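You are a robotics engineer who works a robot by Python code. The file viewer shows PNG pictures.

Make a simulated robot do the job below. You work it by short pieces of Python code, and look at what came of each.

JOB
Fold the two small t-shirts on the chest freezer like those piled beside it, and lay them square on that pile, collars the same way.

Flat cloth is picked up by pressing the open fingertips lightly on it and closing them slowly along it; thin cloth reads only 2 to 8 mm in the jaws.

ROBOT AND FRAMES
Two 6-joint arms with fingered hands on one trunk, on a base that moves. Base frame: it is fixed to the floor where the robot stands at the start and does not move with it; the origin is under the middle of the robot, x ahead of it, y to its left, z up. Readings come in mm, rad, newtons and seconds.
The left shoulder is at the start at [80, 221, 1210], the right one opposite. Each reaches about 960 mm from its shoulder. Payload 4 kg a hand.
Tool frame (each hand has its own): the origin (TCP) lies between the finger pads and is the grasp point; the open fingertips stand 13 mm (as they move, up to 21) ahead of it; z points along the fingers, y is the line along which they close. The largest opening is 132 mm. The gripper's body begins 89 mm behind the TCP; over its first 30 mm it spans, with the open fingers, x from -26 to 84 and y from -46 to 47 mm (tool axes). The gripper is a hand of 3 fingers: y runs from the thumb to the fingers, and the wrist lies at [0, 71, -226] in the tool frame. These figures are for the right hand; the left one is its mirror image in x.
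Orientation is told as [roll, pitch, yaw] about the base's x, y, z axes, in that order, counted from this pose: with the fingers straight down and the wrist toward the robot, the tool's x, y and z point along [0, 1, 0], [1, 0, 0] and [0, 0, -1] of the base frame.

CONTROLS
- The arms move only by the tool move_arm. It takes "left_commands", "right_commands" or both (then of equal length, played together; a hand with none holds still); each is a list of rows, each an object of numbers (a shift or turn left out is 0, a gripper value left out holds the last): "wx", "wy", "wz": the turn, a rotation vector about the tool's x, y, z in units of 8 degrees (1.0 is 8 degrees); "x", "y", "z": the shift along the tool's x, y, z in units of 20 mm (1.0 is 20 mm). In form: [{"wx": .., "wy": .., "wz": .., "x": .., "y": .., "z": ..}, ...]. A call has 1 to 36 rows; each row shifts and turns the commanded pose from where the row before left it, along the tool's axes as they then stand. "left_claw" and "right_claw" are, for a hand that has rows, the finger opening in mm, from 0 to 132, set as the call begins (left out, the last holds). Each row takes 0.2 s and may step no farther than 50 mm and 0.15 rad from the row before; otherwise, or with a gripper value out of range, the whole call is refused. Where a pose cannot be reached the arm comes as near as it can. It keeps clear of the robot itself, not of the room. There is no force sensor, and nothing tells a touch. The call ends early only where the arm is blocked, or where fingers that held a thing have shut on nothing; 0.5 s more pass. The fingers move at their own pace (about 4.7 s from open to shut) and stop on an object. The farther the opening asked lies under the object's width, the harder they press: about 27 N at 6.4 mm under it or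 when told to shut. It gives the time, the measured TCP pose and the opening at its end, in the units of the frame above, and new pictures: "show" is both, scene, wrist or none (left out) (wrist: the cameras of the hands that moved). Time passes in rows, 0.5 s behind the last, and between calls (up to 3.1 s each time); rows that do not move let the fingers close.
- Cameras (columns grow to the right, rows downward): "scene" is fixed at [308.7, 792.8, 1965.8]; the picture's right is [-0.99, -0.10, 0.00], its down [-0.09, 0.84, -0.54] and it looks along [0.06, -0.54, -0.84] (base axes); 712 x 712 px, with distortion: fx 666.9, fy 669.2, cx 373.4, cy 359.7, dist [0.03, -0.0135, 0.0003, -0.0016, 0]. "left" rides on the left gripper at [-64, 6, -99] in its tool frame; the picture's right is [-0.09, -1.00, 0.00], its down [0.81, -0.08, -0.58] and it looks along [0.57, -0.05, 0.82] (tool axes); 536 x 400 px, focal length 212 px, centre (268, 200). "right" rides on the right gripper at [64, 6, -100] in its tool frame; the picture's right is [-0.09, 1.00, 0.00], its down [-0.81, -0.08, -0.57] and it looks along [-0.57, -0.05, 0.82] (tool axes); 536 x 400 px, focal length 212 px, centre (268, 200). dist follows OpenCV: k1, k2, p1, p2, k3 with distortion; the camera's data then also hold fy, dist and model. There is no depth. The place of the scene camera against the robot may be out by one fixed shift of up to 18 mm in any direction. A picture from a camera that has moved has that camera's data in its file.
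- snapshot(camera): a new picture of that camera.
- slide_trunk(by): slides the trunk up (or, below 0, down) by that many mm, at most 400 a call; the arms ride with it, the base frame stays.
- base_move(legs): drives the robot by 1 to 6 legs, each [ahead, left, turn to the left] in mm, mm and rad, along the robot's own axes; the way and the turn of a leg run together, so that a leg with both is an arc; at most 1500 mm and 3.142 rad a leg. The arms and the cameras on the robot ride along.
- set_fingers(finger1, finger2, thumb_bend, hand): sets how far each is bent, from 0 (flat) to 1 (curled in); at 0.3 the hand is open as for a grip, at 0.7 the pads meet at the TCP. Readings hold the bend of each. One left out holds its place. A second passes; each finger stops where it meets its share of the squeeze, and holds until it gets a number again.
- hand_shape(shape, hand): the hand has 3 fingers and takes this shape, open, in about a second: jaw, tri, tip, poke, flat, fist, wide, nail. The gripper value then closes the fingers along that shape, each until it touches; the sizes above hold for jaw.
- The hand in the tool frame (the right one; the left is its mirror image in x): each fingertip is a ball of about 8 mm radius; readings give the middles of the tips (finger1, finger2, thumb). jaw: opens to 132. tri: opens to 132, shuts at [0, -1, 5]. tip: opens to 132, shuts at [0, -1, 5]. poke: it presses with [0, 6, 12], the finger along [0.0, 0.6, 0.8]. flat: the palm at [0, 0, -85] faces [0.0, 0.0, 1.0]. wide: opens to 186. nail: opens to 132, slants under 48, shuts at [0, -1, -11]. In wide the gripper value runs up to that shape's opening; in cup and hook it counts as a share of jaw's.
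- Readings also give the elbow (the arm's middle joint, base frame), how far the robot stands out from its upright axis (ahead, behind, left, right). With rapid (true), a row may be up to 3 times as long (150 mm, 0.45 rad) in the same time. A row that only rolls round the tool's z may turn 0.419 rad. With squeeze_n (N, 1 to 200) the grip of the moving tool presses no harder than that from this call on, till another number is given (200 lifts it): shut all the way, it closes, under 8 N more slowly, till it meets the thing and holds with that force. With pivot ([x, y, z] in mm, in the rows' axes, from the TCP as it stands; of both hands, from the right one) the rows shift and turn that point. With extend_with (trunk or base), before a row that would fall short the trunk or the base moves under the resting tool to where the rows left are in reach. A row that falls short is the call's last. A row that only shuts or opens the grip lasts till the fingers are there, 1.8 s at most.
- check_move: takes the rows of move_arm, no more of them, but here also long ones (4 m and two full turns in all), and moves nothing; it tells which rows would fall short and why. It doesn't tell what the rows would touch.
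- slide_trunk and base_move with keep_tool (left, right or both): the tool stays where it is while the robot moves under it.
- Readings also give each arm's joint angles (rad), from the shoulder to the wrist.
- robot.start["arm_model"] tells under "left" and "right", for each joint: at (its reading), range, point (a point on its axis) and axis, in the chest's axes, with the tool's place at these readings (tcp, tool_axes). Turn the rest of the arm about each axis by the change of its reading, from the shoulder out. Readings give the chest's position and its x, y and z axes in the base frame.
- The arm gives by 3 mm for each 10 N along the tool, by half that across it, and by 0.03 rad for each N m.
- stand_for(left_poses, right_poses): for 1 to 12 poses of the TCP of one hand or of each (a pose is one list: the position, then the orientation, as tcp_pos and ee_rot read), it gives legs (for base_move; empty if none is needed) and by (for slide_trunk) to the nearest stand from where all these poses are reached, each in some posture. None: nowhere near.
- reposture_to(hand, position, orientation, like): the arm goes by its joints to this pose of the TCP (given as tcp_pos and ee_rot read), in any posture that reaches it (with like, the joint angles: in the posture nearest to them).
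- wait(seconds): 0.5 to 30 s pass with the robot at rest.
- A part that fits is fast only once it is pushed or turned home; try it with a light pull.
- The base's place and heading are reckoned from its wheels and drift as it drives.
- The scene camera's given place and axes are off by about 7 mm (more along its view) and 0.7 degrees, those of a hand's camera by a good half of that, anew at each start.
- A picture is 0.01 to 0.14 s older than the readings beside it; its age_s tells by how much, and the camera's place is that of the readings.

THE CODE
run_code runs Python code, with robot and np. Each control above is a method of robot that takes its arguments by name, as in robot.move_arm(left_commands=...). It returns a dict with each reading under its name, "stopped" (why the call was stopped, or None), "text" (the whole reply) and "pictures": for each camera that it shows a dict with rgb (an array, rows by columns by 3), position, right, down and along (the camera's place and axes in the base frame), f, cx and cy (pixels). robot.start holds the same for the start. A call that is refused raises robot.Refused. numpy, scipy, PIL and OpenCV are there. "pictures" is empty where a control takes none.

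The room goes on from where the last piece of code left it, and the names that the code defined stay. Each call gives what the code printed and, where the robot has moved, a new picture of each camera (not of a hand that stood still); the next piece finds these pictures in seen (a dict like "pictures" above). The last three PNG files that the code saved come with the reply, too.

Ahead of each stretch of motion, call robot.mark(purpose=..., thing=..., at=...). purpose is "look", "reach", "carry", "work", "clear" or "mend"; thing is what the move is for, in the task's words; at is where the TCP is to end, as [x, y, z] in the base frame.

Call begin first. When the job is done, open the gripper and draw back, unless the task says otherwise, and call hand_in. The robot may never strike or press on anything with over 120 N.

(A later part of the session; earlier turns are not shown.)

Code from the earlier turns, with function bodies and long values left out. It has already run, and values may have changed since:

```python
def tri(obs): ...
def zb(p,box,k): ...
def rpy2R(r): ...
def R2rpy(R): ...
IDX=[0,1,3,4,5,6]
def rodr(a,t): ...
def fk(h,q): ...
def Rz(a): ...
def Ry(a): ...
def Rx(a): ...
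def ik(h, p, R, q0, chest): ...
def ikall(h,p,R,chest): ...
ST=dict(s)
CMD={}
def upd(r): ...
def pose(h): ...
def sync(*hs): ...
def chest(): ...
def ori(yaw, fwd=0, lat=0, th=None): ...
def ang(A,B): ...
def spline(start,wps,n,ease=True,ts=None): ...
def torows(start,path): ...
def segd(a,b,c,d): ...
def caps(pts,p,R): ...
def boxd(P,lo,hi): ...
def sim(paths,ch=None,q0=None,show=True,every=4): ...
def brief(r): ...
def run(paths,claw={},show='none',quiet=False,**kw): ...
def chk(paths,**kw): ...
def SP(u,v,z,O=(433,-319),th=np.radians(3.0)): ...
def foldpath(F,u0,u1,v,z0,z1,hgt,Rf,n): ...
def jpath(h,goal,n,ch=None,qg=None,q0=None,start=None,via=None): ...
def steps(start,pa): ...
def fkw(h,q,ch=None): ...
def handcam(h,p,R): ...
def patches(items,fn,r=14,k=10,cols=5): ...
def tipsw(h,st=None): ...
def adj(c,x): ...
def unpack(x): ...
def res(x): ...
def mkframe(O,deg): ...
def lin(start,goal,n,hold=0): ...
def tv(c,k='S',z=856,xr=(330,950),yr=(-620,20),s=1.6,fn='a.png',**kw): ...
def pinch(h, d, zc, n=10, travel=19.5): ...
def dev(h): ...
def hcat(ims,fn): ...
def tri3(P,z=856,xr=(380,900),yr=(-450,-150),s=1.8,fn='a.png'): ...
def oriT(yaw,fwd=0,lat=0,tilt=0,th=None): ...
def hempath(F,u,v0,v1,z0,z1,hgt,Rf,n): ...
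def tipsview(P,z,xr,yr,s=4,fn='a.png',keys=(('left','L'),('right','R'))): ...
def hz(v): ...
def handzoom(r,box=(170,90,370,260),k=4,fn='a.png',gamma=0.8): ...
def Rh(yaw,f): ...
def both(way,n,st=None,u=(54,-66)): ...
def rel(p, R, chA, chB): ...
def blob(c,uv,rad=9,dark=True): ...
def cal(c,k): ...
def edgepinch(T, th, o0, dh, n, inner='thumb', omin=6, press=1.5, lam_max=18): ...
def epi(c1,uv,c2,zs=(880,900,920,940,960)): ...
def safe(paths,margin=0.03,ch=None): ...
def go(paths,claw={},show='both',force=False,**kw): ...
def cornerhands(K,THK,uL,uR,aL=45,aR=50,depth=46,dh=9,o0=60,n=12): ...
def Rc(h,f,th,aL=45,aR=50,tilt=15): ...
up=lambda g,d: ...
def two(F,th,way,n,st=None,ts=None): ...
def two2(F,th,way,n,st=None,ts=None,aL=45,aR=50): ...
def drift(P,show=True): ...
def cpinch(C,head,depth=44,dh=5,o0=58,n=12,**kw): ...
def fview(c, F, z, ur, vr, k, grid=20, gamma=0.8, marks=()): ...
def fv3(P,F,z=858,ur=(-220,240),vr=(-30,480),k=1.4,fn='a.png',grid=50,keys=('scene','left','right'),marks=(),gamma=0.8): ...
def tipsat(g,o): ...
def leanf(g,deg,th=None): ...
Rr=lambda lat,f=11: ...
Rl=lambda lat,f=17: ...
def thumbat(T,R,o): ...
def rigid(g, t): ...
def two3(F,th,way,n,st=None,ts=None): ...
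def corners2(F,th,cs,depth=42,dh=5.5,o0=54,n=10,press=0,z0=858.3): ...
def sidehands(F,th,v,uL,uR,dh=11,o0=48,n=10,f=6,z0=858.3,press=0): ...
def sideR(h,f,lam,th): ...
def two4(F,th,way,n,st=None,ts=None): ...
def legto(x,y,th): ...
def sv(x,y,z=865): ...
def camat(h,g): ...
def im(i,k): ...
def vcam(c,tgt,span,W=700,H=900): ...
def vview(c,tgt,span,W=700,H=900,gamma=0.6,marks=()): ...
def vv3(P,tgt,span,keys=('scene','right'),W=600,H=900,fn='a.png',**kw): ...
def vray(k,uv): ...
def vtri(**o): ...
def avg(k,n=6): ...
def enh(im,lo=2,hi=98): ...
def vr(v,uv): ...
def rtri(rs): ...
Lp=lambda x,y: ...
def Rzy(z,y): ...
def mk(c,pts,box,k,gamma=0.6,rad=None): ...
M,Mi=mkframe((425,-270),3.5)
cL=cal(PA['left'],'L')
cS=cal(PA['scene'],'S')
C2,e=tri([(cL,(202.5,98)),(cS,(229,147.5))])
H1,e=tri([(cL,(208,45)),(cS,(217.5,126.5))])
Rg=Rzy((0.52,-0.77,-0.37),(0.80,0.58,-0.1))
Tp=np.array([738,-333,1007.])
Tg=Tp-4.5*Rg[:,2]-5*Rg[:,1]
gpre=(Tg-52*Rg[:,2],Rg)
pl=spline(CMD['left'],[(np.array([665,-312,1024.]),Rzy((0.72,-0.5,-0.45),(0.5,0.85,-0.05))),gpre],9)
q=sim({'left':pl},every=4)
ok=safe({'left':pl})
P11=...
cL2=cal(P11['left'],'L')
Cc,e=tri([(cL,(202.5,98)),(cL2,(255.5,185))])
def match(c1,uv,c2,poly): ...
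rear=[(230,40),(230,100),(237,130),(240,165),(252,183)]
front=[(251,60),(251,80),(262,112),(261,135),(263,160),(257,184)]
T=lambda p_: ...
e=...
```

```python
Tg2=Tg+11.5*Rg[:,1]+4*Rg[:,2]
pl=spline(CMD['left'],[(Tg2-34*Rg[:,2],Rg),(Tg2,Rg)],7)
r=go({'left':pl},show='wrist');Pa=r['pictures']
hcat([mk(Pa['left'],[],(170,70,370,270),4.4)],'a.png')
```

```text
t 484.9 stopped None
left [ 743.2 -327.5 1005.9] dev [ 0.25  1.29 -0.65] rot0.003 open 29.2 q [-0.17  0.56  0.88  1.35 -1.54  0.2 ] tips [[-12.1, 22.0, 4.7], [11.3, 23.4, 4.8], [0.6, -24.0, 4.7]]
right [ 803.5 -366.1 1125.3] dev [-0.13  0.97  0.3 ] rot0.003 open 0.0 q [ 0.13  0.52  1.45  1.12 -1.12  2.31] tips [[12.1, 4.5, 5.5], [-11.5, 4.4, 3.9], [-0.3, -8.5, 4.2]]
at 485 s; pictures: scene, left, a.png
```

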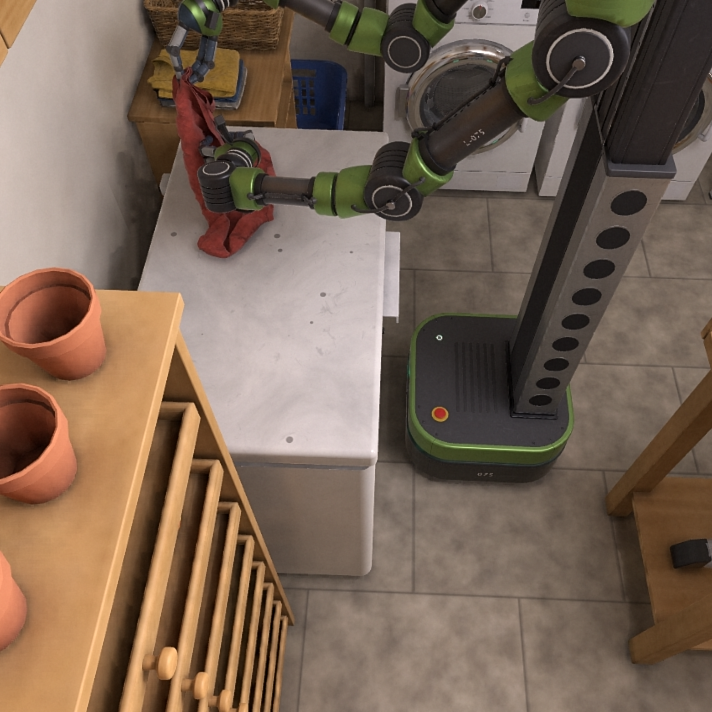

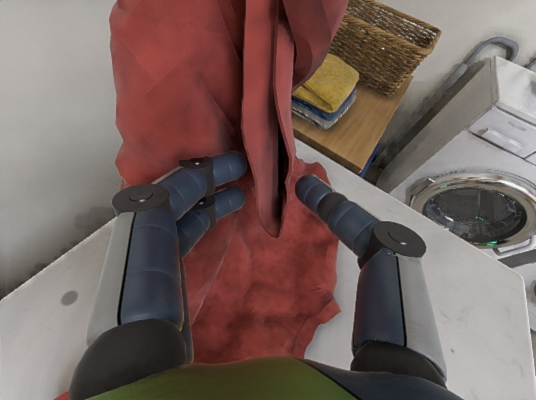

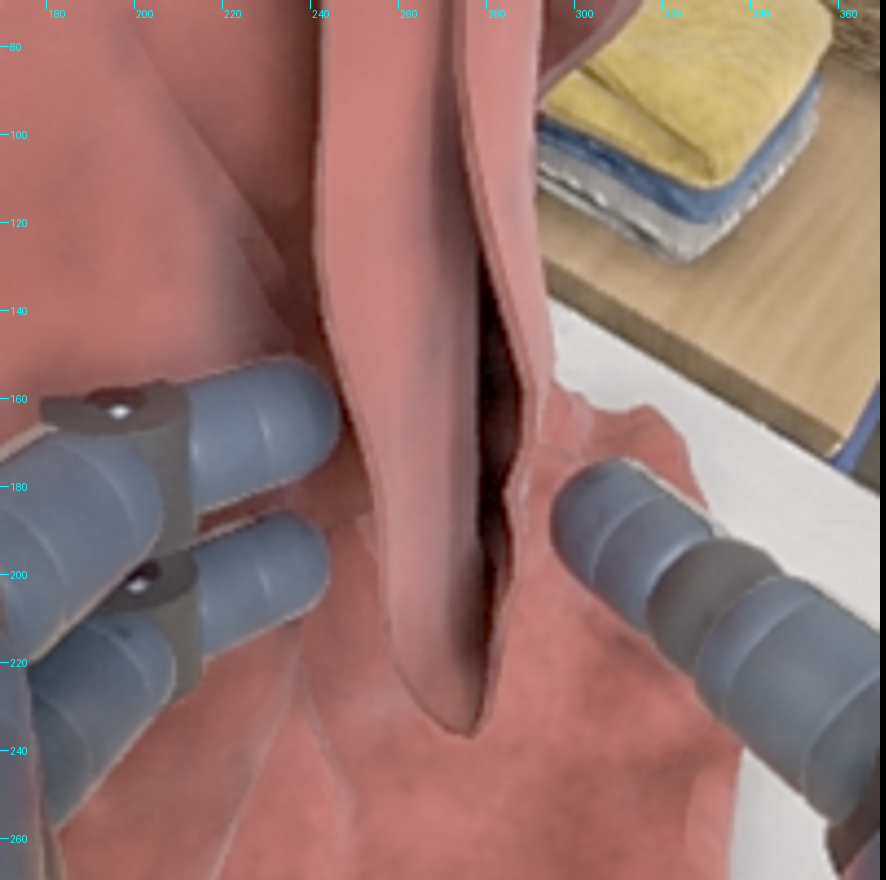

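```python
r=go({'left':[(Tg2,Rg)]*6},{'left':0},show='wrist');Pa=r['pictures']
hcat([mk(Pa['left'],[],(170,70,370,270),3.5)],'a.png')
q0=np.array(ST['left_joint angles'])
for pos in[M(95,330,1170),M(95,130,1250),M(100,260,1080),M(105,395,890)]:
    for a in[(45,35,-35),(60,35,-25),(60,25,-30),(70,15,-25),(45,50,-20)]:
        q,e,_=ik('left',pos,ori(*a),q0,chest());print(pos.round(),a,q[IDX].round(2),round(e,1))
```

```text
t 488.4 stopped None
left [ 743.1 -327.5 1005.9] dev [ 0.15  1.29 -0.65] rot0.003 open 0.0 q [-0.17  0.56  0.88  1.35 -1.54  0.2 ] tips [[-12.1, 6.0, 5.5], [12.7, 4.8, 5.9], [-0.3, -4.1, 5.5]]
right [ 803.4 -366.  1125.4] dev [-0.23  1.07  0.4 ] rot0.003 open 0.0 q [ 0.13  0.52  1.45  1.12 -1.12  2.31] tips [[12.1, 4.5, 5.5], [-11.5, 4.4, 3.9], [-0.3, -8.5, 4.2]]
[ 749. -155. 1170.] (45, 35, -35) [ 0.04  0.53  1.61  1.13 -1.79  1.12] 0.0
[ 749. -155. 1170.] (60, 35, -25) [-0.    0.52  1.68  1.02 -1.71  1.35] 0.0
[ 749. -155. 1170.] (60, 25, -30) [ 0.03  0.61  1.52  1.17 -1.79  1.4 ] 0.0
[ 749. -155. 1170.] (70, 15, -25) [ 0.02  0.7   1.4   1.15 -1.83  1.62] 0.0
[ 749. -155. 1170.] (45, 50, -20) [-0.07  0.43  1.82  0.76 -1.69  1.04] 0.0
[ 549. -167. 1250.] (45, 35, -35) [ 0.05  0.26  2.38  1.29 -1.98  1.61] 0.0
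[ 549. -167. 1250.] (60, 35, -25) [-0.02  0.28  2.42  1.14 -1.95  1.81] 0.0
[ 549. -167. 1250.] (60, 25, -30) [ 0.05  0.34  2.31  1.34 -1.97  1.92] 0.0
[ 549. -167. 1250.] (70, 15, -25) [ 0.02  0.43  2.22  1.35 -2.01  2.17] 0.0
[ 549. -167. 1250.] (45, 50, -20) [-0.13  0.2   2.53  0.82 -2.01  1.43] 0.5
[ 678. -154. 1080.] (45, 35, -35) [ 0.05  0.27  1.74  1.11 -1.74  1.  ] 0.0
[ 678. -154. 1080.] (60, 35, -25) [ 0.    0.25  1.81  1.01 -1.65  1.23] 0.0
[ 678. -154. 1080.] (60, 25, -30) [ 0.05  0.34  1.68  1.15 -1.76  1.3 ] 0.0
[ 678. -154. 1080.] (70, 15, -25) [ 0.03  0.43  1.59  1.14 -1.8   1.54] 0.0
[ 678. -154. 1080.] (45, 50, -20) [-0.08  0.15  1.93  0.76 -1.57  0.93] 0.0
[ 813. -141.  890.] (45, 35, -35) [ 0.04  0.84  0.21  1.16 -1.27  0.14] 10.5
[ 813. -141.  890.] (60, 35, -25) [ 0.01  0.75  0.42  1.14 -1.21  0.44] 0.0
[ 813. -141.  890.] (60, 25, -30) [ 0.03  0.87  0.21  1.16 -1.29  0.44] 19.9
[ 813. -141.  890.] (70, 15, -25) [ 0.02  0.9   0.21  1.12 -1.28  0.7 ] 30.2
[ 813. -141.  890.] (45, 50, -20) [-0.05  0.52  0.82  0.91 -1.08  0.34] 0.0
at 488 s; pictures: scene, left, a.png
```

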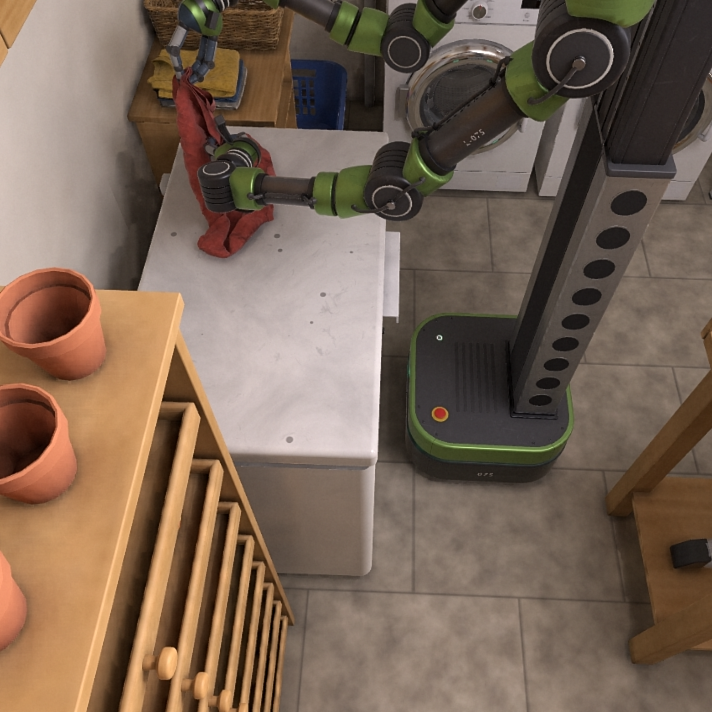

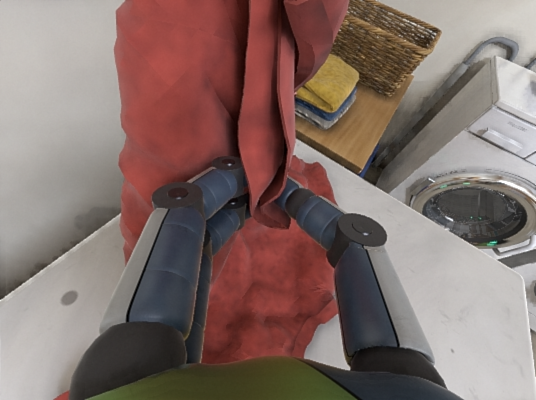

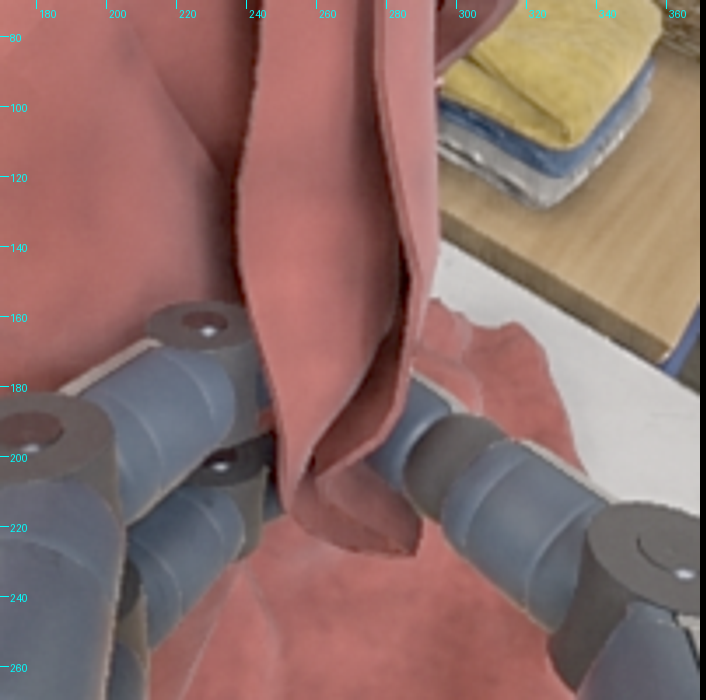

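```python
glE=(M(92,290,1175),ori(55,35,-30));grE=(M(-118,290,1175),ori(-135,22,28))
pl=spline(CMD['left'],[(np.array([712,-262,1050.]),ori(50,35,-50)),glE],14)
pr=spline(CMD['right'],[grE],14)
pa={'left':pl,'right':pr};sim(pa,every=6);ok=safe(pa)
print([int(np.linalg.norm(a[0]-b[0])) for a,b in zip(pl,pr)])
if ok:
    robot.mark(purpose='work',thing='red t-shirt, spread its hem',at=glE[0].round().tolist())
    r=go(pa);P=r['pictures'];P12=P
    vv3(P,M(-10,280,1030),480,keys=('scene','left','right'),W=600,H=800)
```

```text
0 | l [ 739 -324 1008] q[-0.17  0.53  0.93  1.36 -1.52  0.25] e0 dq0.06 freezer152 | r [ 800 -367 1127] q[ 0.13  0.52  1.46  1.11 -1.12  2.32] e0 dq0.01 freezer242  self96 
 6 | l [ 712 -258 1054] q[-0.1   0.29  1.48  1.33 -1.4   0.91] e0 dq0.12 freezer215 | r [ 763 -369 1150] q[ 0.12  0.44  1.68  0.99 -1.18  2.46] e0 dq0.04 freezer229  self115 
12 | l [ 709 -170 1162] q[ 0.    0.41  1.79  1.11 -1.72  1.31] e0 dq0.05 freezer224 | r [ 725 -370 1173] q[ 0.11  0.37  1.88  0.89 -1.25  2.57] e0 dq0.02 freezer222  self161 
13 | l [ 709 -160 1175] q[ 0.01  0.43  1.81  1.1  -1.75  1.34] e0 dq0.04 freezer228 | r [ 722 -370 1175] q[ 0.11  0.37  1.9   0.89 -1.26  2.58] e0 dq0.02 freezer222  self170 
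[140, 143, 145, 147, 149, 152, 155, 159, 164, 171, 181, 191, 201, 210]
t 491.8 stopped None
left [ 708.2 -162.6 1173.3] dev [-0.64 -2.13 -1.7 ] rot0.008 open 0.0 q [ 0.01  0.43  1.82  1.1  -1.75  1.34] tips [[-12.1, 5.4, 5.1], [11.9, 4.4, 6.9], [-0.3, -4.7, 5.7]]
right [ 720.6 -363.7 1175.4] dev [-1.06  6.38  0.4 ] rot0.005 open 0.0 q [ 0.1   0.37  1.91  0.88 -1.26  2.59] tips [[11.6, 2.7, 5.9], [-11.5, 4.4, 3.9], [0.2, -8.3, 3.9]]
at 492 s; pictures: scene, right, left, a.png
```

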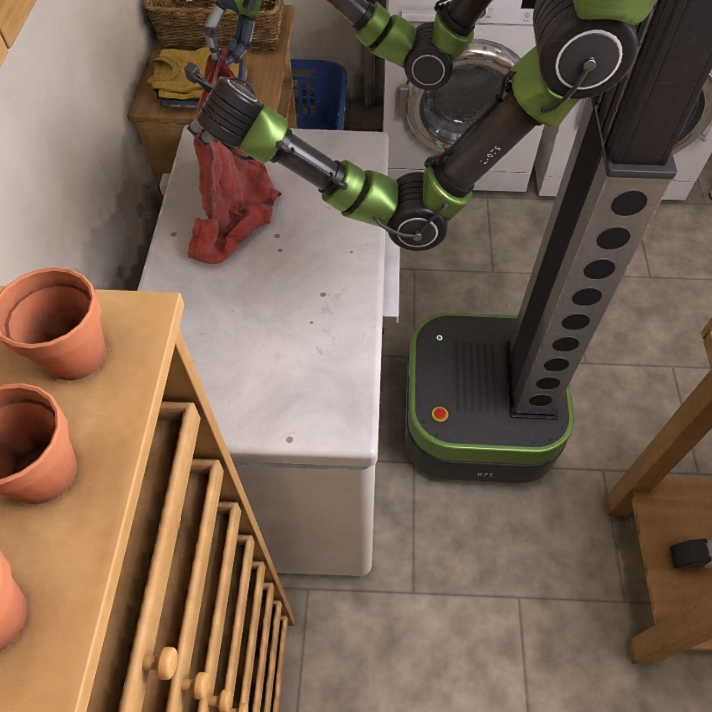

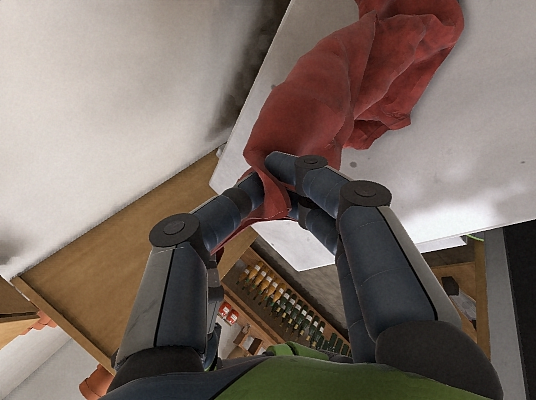

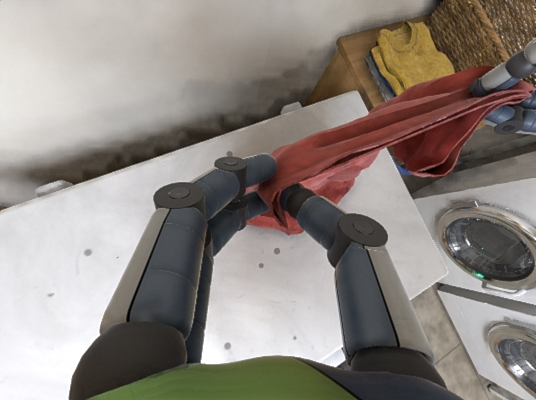

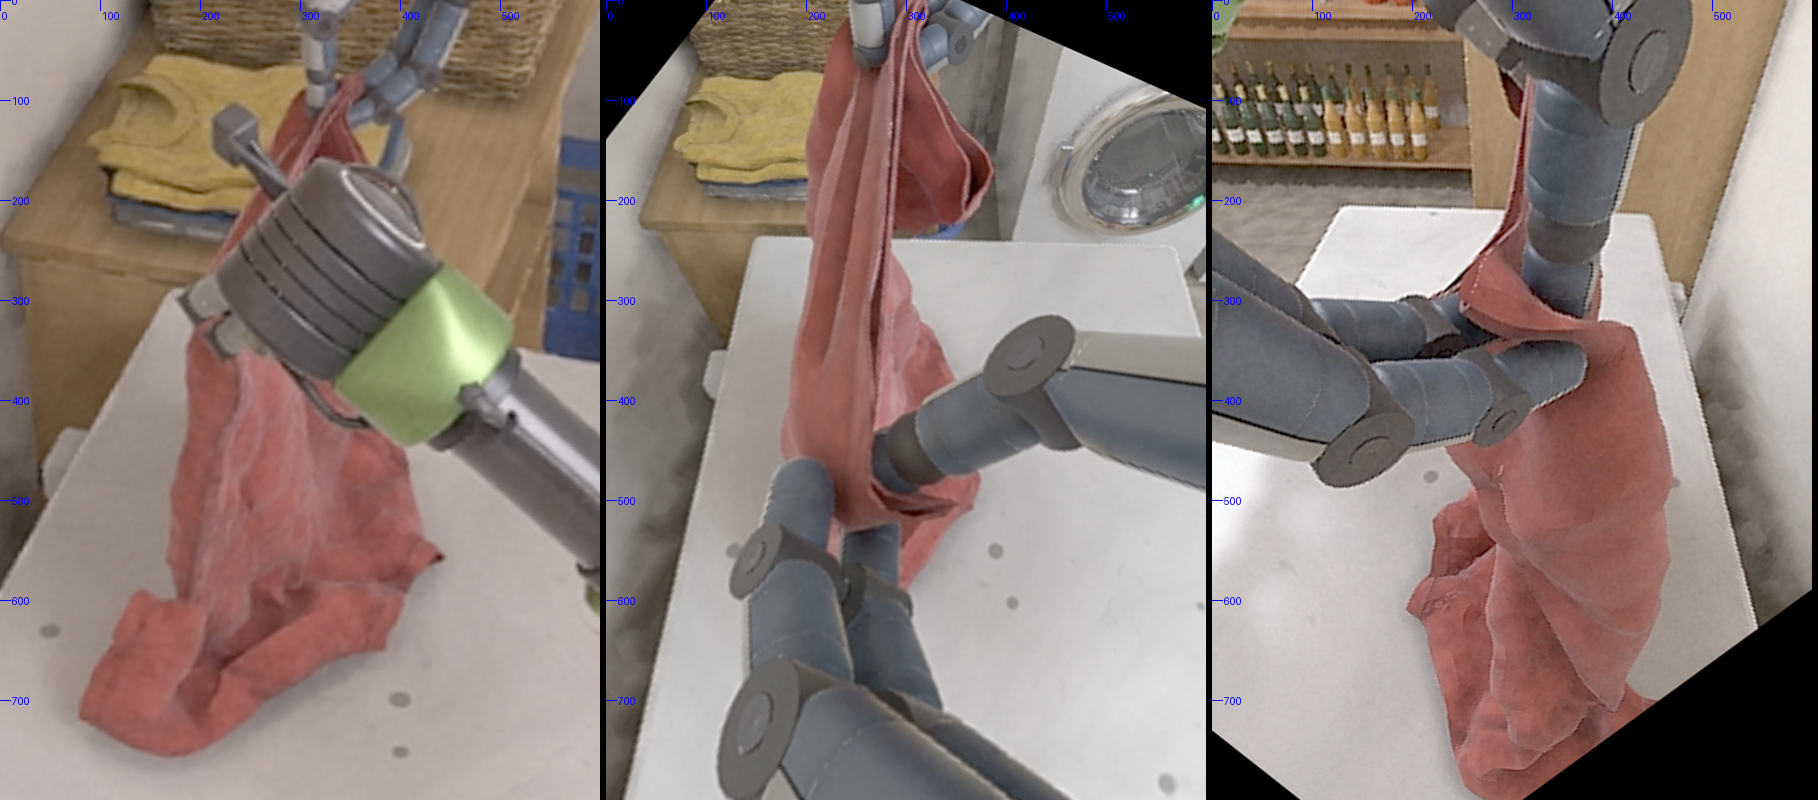

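```python
wl=[(M(105,215,1240),ori(52,37,-32)),(M(118,125,1258),ori(48,38,-36)),(M(120,150,1195),ori(50,36,-33)),(M(122,290,1060),ori(58,32,-28)),(M(122,388,972),ori(66,24,-24))]
wr=[(M(-99,215,1240),ori(-132,24,32)),(M(-86,125,1258),ori(-128,24,36)),(M(-84,150,1195),ori(-130,22,33)),(M(-82,290,1060),ori(-135,20,26)),(M(-82,388,972),ori(-138,18,20))]
ts=[.16,.33,.47,.78,1]
pa={'left':spline(CMD['left'],wl,32,ts=ts),'right':spline(CMD['right'],wr,32,ts=ts)}
sim(pa,every=5);ok=safe(pa);print(ok)
print([int(np.linalg.norm(a[0]-b[0])) for a,b in zip(pa['left'],pa['right'])])
```

```text
0 | l [ 701 -160 1184] q[ 0.02  0.43  1.85  1.11 -1.77  1.36] e0 dq0.03 freezer227 | r [ 714 -368 1184] q[ 0.11  0.36  1.93  0.89 -1.27  2.6 ] e0 dq0.02 freezer221  self169 
 5 | l [ 645 -153 1235] q[ 0.04  0.39  2.09  1.17 -1.86  1.51] e0 dq0.05 freezer222 | r [ 658 -357 1235] q[ 0.11  0.31  2.17  0.89 -1.35  2.73] e0 dq0.05 freezer219  self164 
10 | l [ 547 -145 1257] q[ 0.12  0.24  2.41  1.32 -1.94  1.62] e0 dq0.05 freezer217 | r [ 559 -349 1257] q[ 0.14  0.15  2.47  0.97 -1.42  2.82] e0 dq0.05 freezer225  self164 
15 | l [ 576 -140 1182] q[ 0.1   0.16  2.24  1.21 -1.89  1.41] e0 dq0.05 freezer221 | r [ 588 -344 1182] q[ 0.1   0.07  2.3   0.94 -1.31  2.64] e0 dq0.05 freezer235  self164 
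20 | l [ 666 -133 1096] q[ 0.08  0.26  1.83  1.11 -1.75  1.2 ] e0 dq0.09 freezer216 | r [ 678 -337 1096] q[ 0.04  0.18  1.91  0.9  -1.14  2.46] e0 dq0.09 freezer222  self164 
25 | l [ 745 -128 1026] q[ 0.06  0.45  1.36  1.06 -1.63  1.07] e0 dq0.10 freezer214 | r [ 757 -332 1026] q[ 0.01  0.34  1.51  0.9  -0.99  2.3 ] e0 dq0.08 freezer220  self162 
30 | l [ 797 -125  979] q[ 0.05  0.67  0.88  1.05 -1.52  0.94] e0 dq0.10 freezer172 | r [ 810 -329  979] q[-0.01  0.5   1.16  0.93 -0.86  2.16] e0 dq0.06 freezer178  self159 
31 | l [ 805 -125  972] q[ 0.05  0.72  0.78  1.05 -1.49  0.91] e0 dq0.10 freezer166 | r [ 817 -328  972] q[-0.01  0.52  1.1   0.94 -0.84  2.13] e0 dq0.06 freezer172  self159 
True
[209, 208, 207, 206, 205, 204, 203, 203, 203, 203, 203, 203, 203, 204, 204, 203, 203, 203, 203, 203, 203, 203, 204, 203, 203, 203, 204, 203, 203, 203, 204, 204]
at 492 s; pictures: none, as the robot has not moved
```

```python
pa={'left':spline(CMD['left'],wl[:2],11),'right':spline(CMD['right'],wr[:2],11)}
robot.mark(purpose='work',thing='red t-shirt, lay it out flat face down',at=wl[1][0].round().tolist())
r=go(pa);P=r['pictures'];P13=P
vv3(P,M(0,125,1060),520,keys=('scene','left','right'),W=600,H=800)
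```

```text
t 494.6 stopped None
left [ 542.  -145.  1256.9] dev [-0.56 -0.41 -1.1 ] rot0.004 open 0.0 q [ 0.12  0.23  2.43  1.33 -1.94  1.62] tips [[-12.1, 5.4, 5.1], [11.9, 4.4, 6.9], [-0.3, -4.7, 5.7]]
right [ 553.9 -342.7 1259. ] dev [-1.12  5.51  1.  ] rot0.003 open 0.0 q [ 0.13  0.14  2.49  0.98 -1.42  2.83] tips [[11.6, 2.7, 5.9], [-11.5, 4.4, 3.9], [-0.2, -7.9, 3.9]]
at 495 s; pictures: scene, right, left, a.png
```

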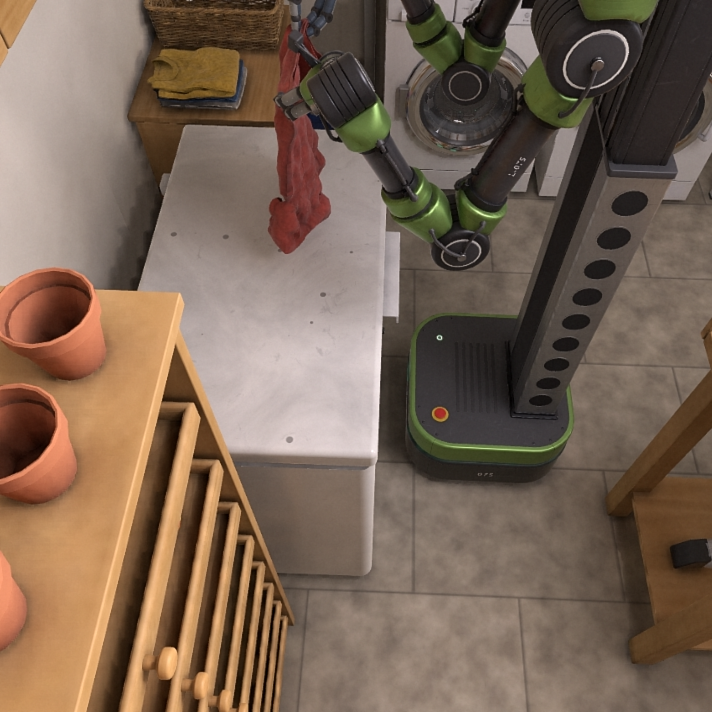

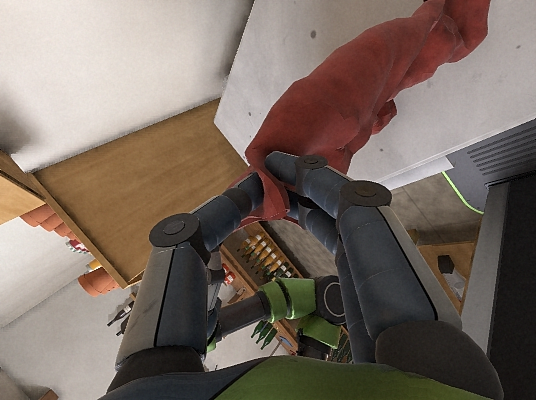

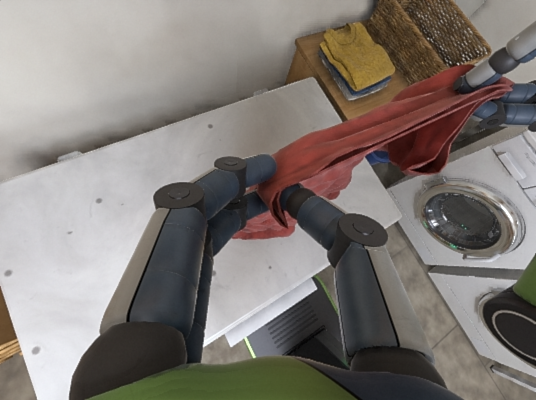

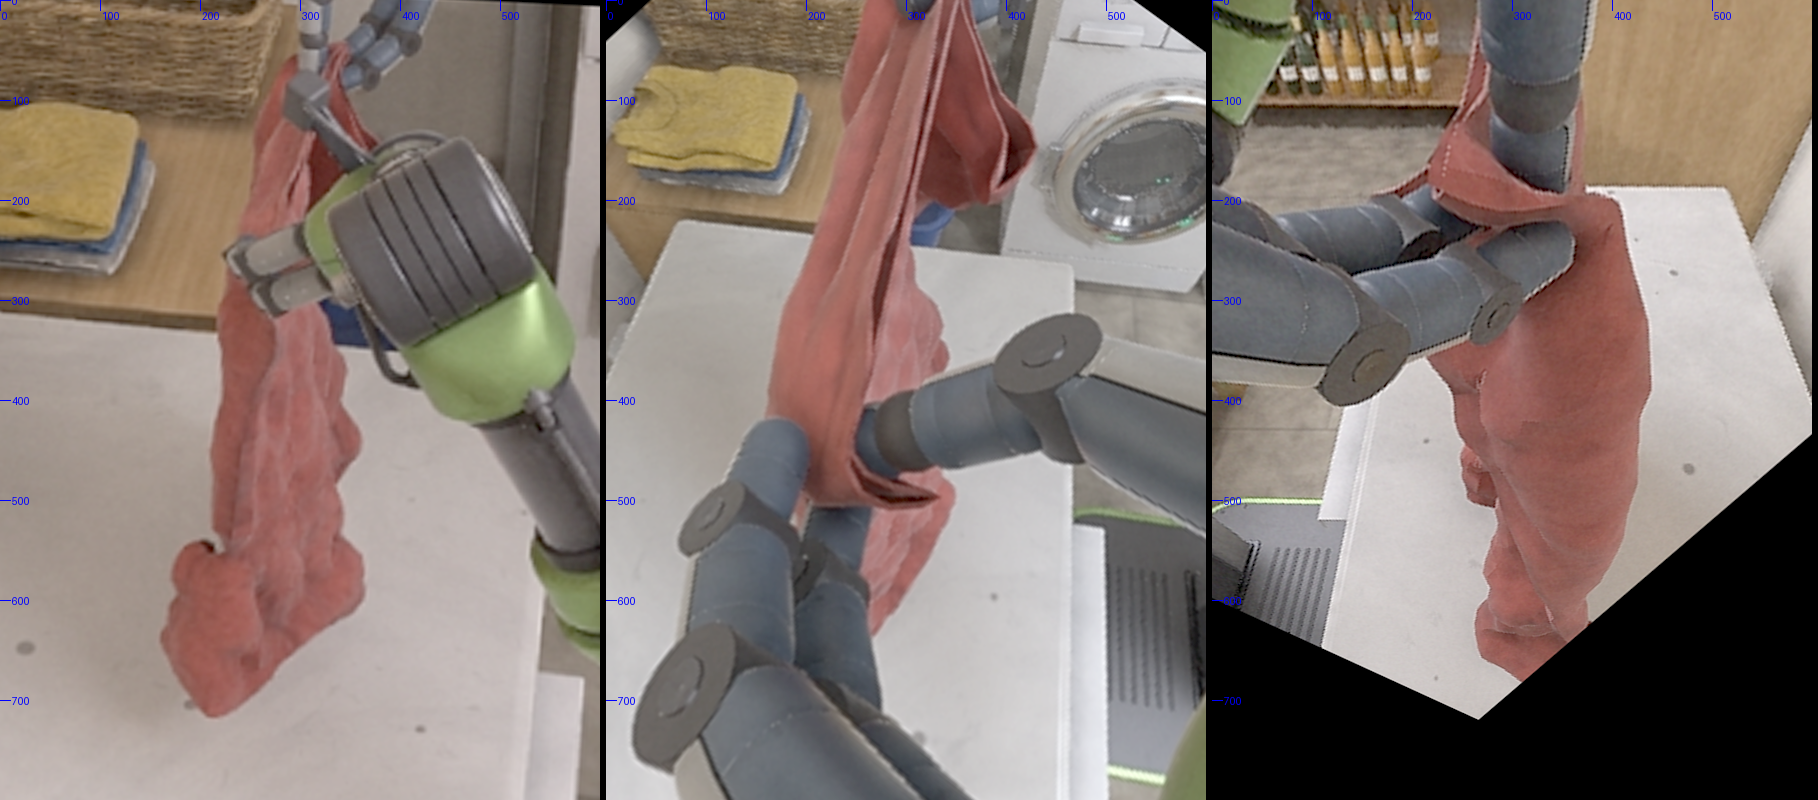

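```python
wr2=[(M(-81,150,1195),wr[2][1]),(M(-78,290,1060),wr[3][1]),(M(-78,388,972),wr[4][1])]
ts=[.22,.68,1]
pa={'left':spline(CMD['left'],wl[2:],20,ts=ts),'right':spline(CMD['right'],wr2,20,ts=ts)}
robot.mark(purpose='work',thing='red t-shirt, lay it out flat face down',at=M(122,388,890).round().tolist())
r=go(pa,show='none')
r=upd(robot.slide_trunk(by=-82))
for h in('left','right'): CMD[h]=up(CMD[h],-82)
print(chest(),dev('left'),dev('right'))
P={k:robot.snapshot(camera=k)['pictures'][k] for k in('scene','left','right')};P14=P
fv3(P,M,z=862,ur=(-280,300),vr=(-60,480),k=1.2,gamma=0.6)
```

```text
t 499.4 stopped None
left [ 803.8 -125.7  970.7] dev [-1.03 -1.16 -1.3 ] rot0.013 open 0.0 q [ 0.05  0.71  0.8   1.06 -1.51  0.92] tips [[-12.1, 5.4, 5.1], [11.9, 4.4, 6.9], [-0.3, -4.7, 5.7]]
right [ 815.4 -319.5  973. ] dev [-1.64  4.67  1.  ] rot0.008 open 0.0 q [-0.02  0.51  1.13  0.93 -0.84  2.16] tips [[11.6, 2.7, 5.9], [-11.5, 4.4, 3.9], [0.2, -9.5, 3.3]]
(54.7, -264.5, 1382.1, 0.048) [-0.03 -1.06 -0.5 ] [-1.14  5.17  1.4 ]
at 501 s; pictures: scene, right, left
```

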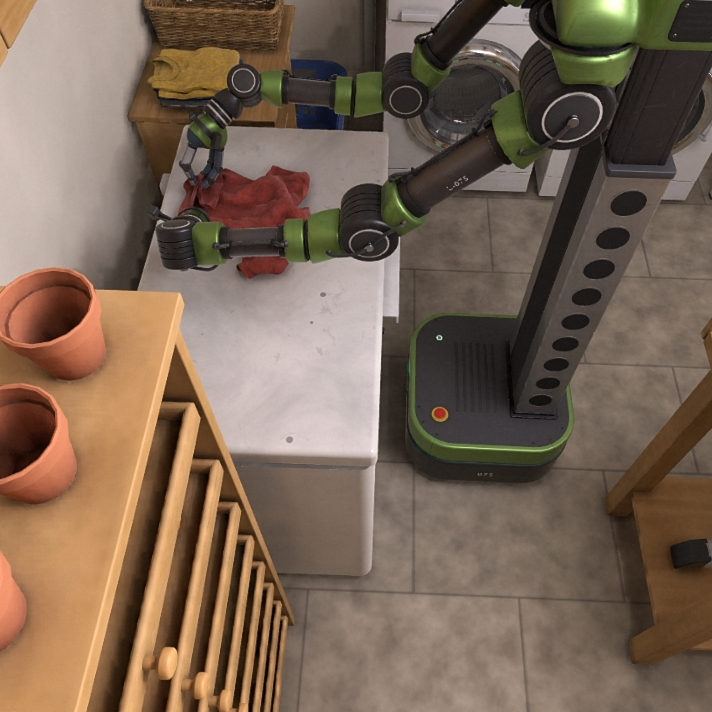

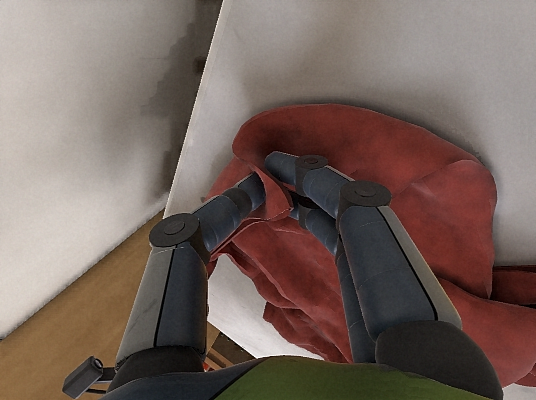

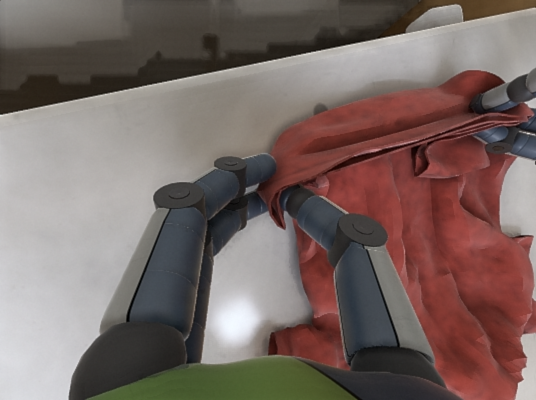

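```python
fv3(P,M,z=865,ur=(-240,280),vr=(40,480),k=1.25,gamma=0.6,fn='d.png')
hcat([mk(P['left'],[],(250,50,536,400),3,0.6),mk(P['right'],[],(200,80,536,400),3,0.55)],'e.png')
```

```text
at 501 s; pictures: d.png, e.png
```

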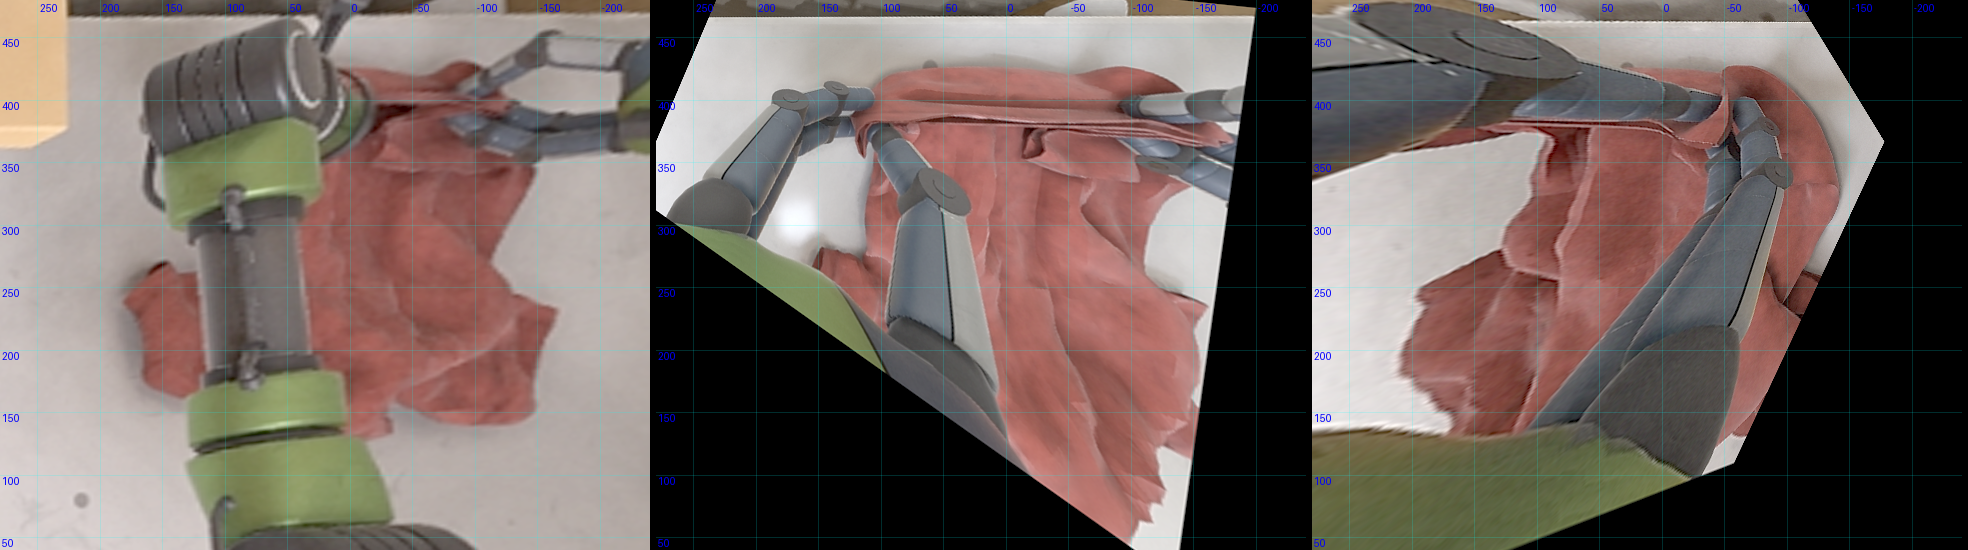

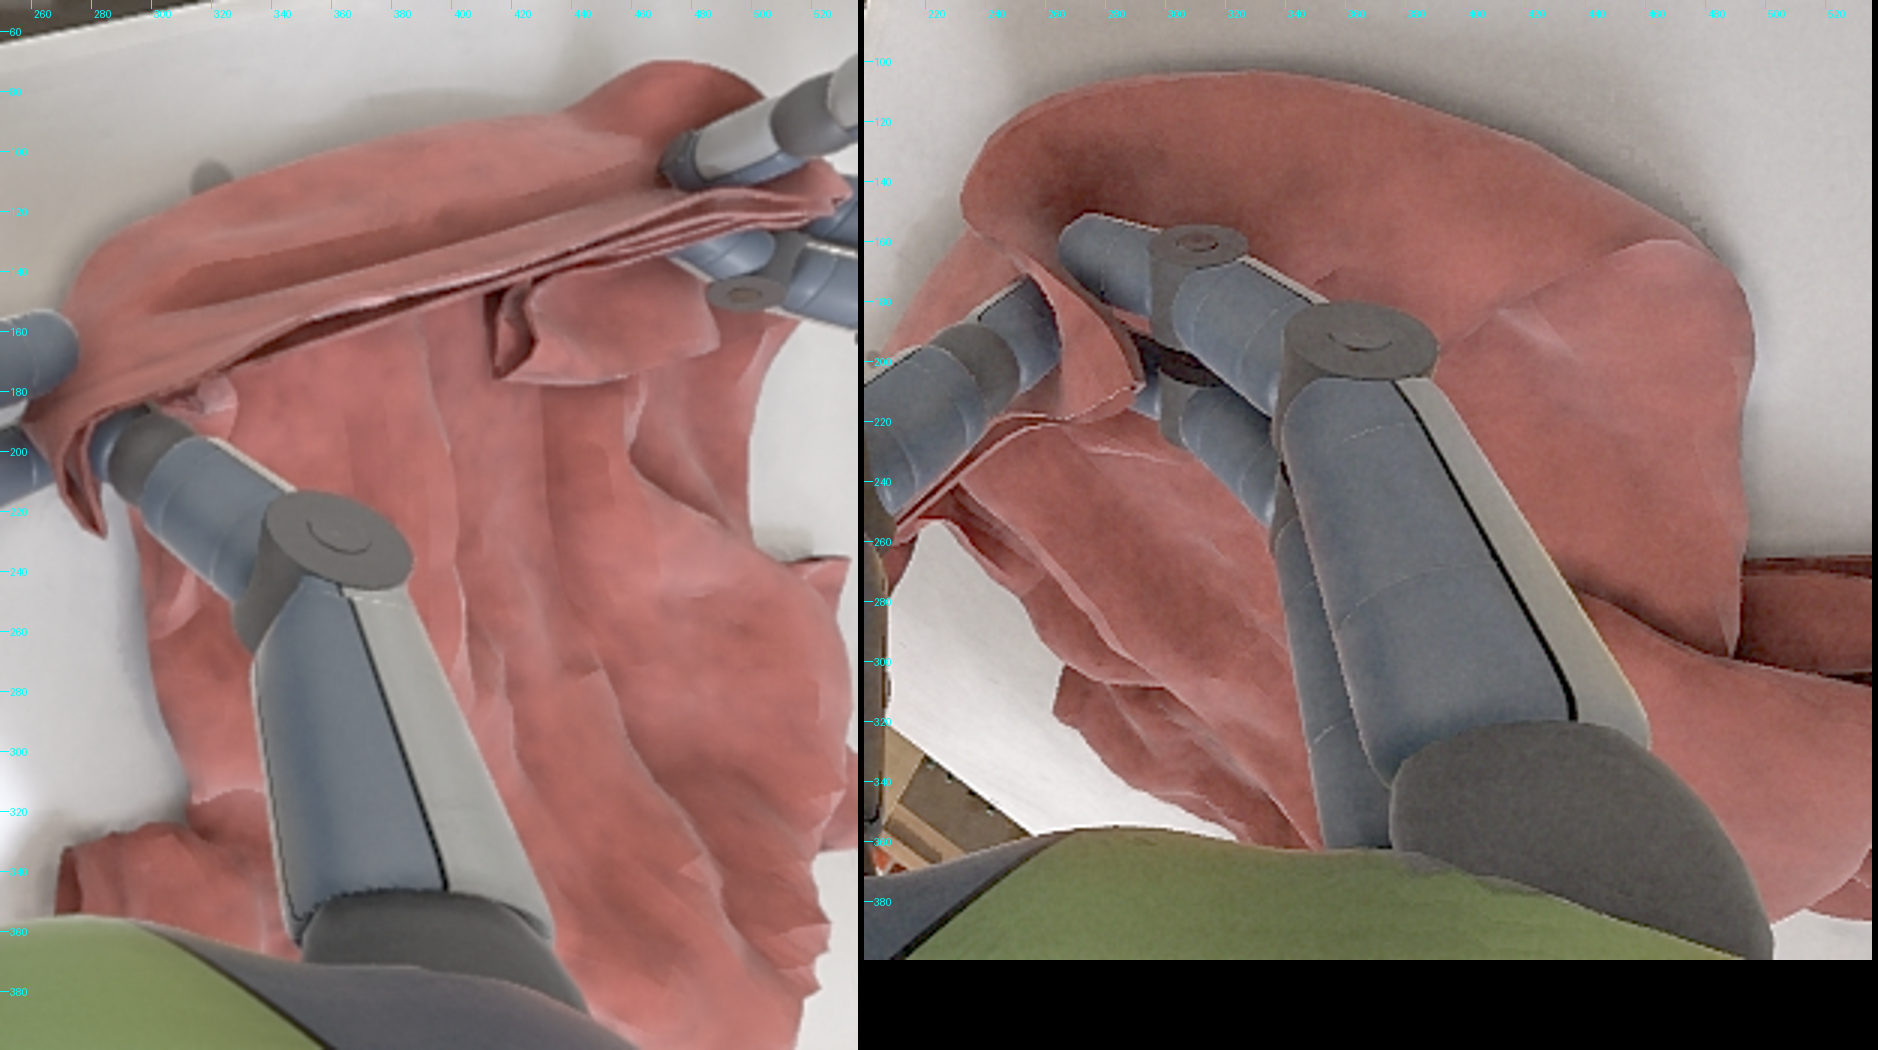

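```python
gl0=CMD['left'];gr0=CMD['right']
gl1=(M(130,416,884),ori(68,24,-22));gr1=(M(-66,416,886),ori(-136,20,20))
pl=spline(gl0,[gl1],6);pr=spline(gr0,[gr1],6)
grE=(M(-150,215,955),ori(-92,10,5))
pr+=spline(gr1,[(gr1[0]-45*gr1[1][:,2]+[0,0,15],gr1[1]),(M(-125,320,975),ori(-112,15,12)),grE],13);pl+=[gl1]*13
pa={'left':pl,'right':pr};sim(pa,every=4);ok=safe(pa);print(ok)
```

```text
0 | l [ 808 -123  889] q[ 0.05  0.72  0.76  1.05 -1.49  0.91] e0 dq0.04 freezer83 | r [ 820 -323  890] q[-0.02  0.53  1.09  0.94 -0.83  2.13] e0 dq0.04 freezer90  self154 
 4 | l [ 829 -116  885] q[ 0.05  0.85  0.53  1.05 -1.42  0.83] e0 dq0.07 freezer80 | r [ 841 -312  886] q[-0.04  0.59  0.97  1.01 -0.78  2.02] e0 dq0.03 freezer86  self150 
 8 | l [ 832 -115  884] q[ 0.05  0.88  0.47  1.05 -1.4   0.81] e0 dq0.00 freezer79 | r [ 830 -326  940] q[-0.02  0.55  1.2   0.89 -0.9   2.2 ] e0 dq0.09 freezer140  self168 
12 | l [ 832 -115  884] q[ 0.05  0.88  0.47  1.05 -1.4   0.81] e0 dq0.00 freezer79 | r [ 769 -367  974] q[ 0.05  0.49  1.46  0.87 -1.35  2.02] e0 dq0.12 freezer155  self216 
16 | l [ 832 -115  884] q[ 0.05  0.88  0.47  1.05 -1.4   0.81] e0 dq0.00 freezer79 | r [ 682 -399  965] q[ 0.08  0.37  1.68  0.85 -1.73  1.85] e0 dq0.08 freezer142  self258 
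18 | l [ 832 -115  884] q[ 0.05  0.88  0.47  1.05 -1.4   0.81] e0 dq0.00 freezer79 | r [ 649 -407  955] q[ 0.08  0.31  1.76  0.84 -1.83  1.78] e0 dq0.04 freezer141  self275 
True
at 501 s; pictures: none, as the robot has not moved
```

```python
robot.mark(purpose='reach',thing='red t-shirt, right sleeve',at=grE[0].round().tolist())
r=go(pa,{'right':44});P=r['pictures'];P15=P
fv3(P,M,z=862,ur=(-240,240),vr=(60,480),k=1.35,gamma=0.6,fn='a.png')
hcat([mk(P['right'],[],(60,0,460,330),3,0.55)],'b.png')
```

```text
t 506.1 stopped None
left [ 831.4 -113.7  883.3] dev [-0.89  1.15 -0.7 ] rot0.003 open 0.0 q [ 0.05  0.85  0.53  1.05 -1.41  0.83] tips [[-12.7, 6.4, 6.5], [11.9, 4.4, 6.9], [-0.3, -4.7, 5.7]]
right [ 647.4 -406.2  955.5] dev [-1.36  0.39  0.5 ] rot0.006 open 44.0 q [ 0.08  0.31  1.77  0.83 -1.84  1.8 ] tips [[11.9, 30.2, 4.3], [-11.9, 30.1, 4.4], [0.8, -31.4, 3.8]]
at 506 s; pictures: scene, right, left, a.png, b.png
```

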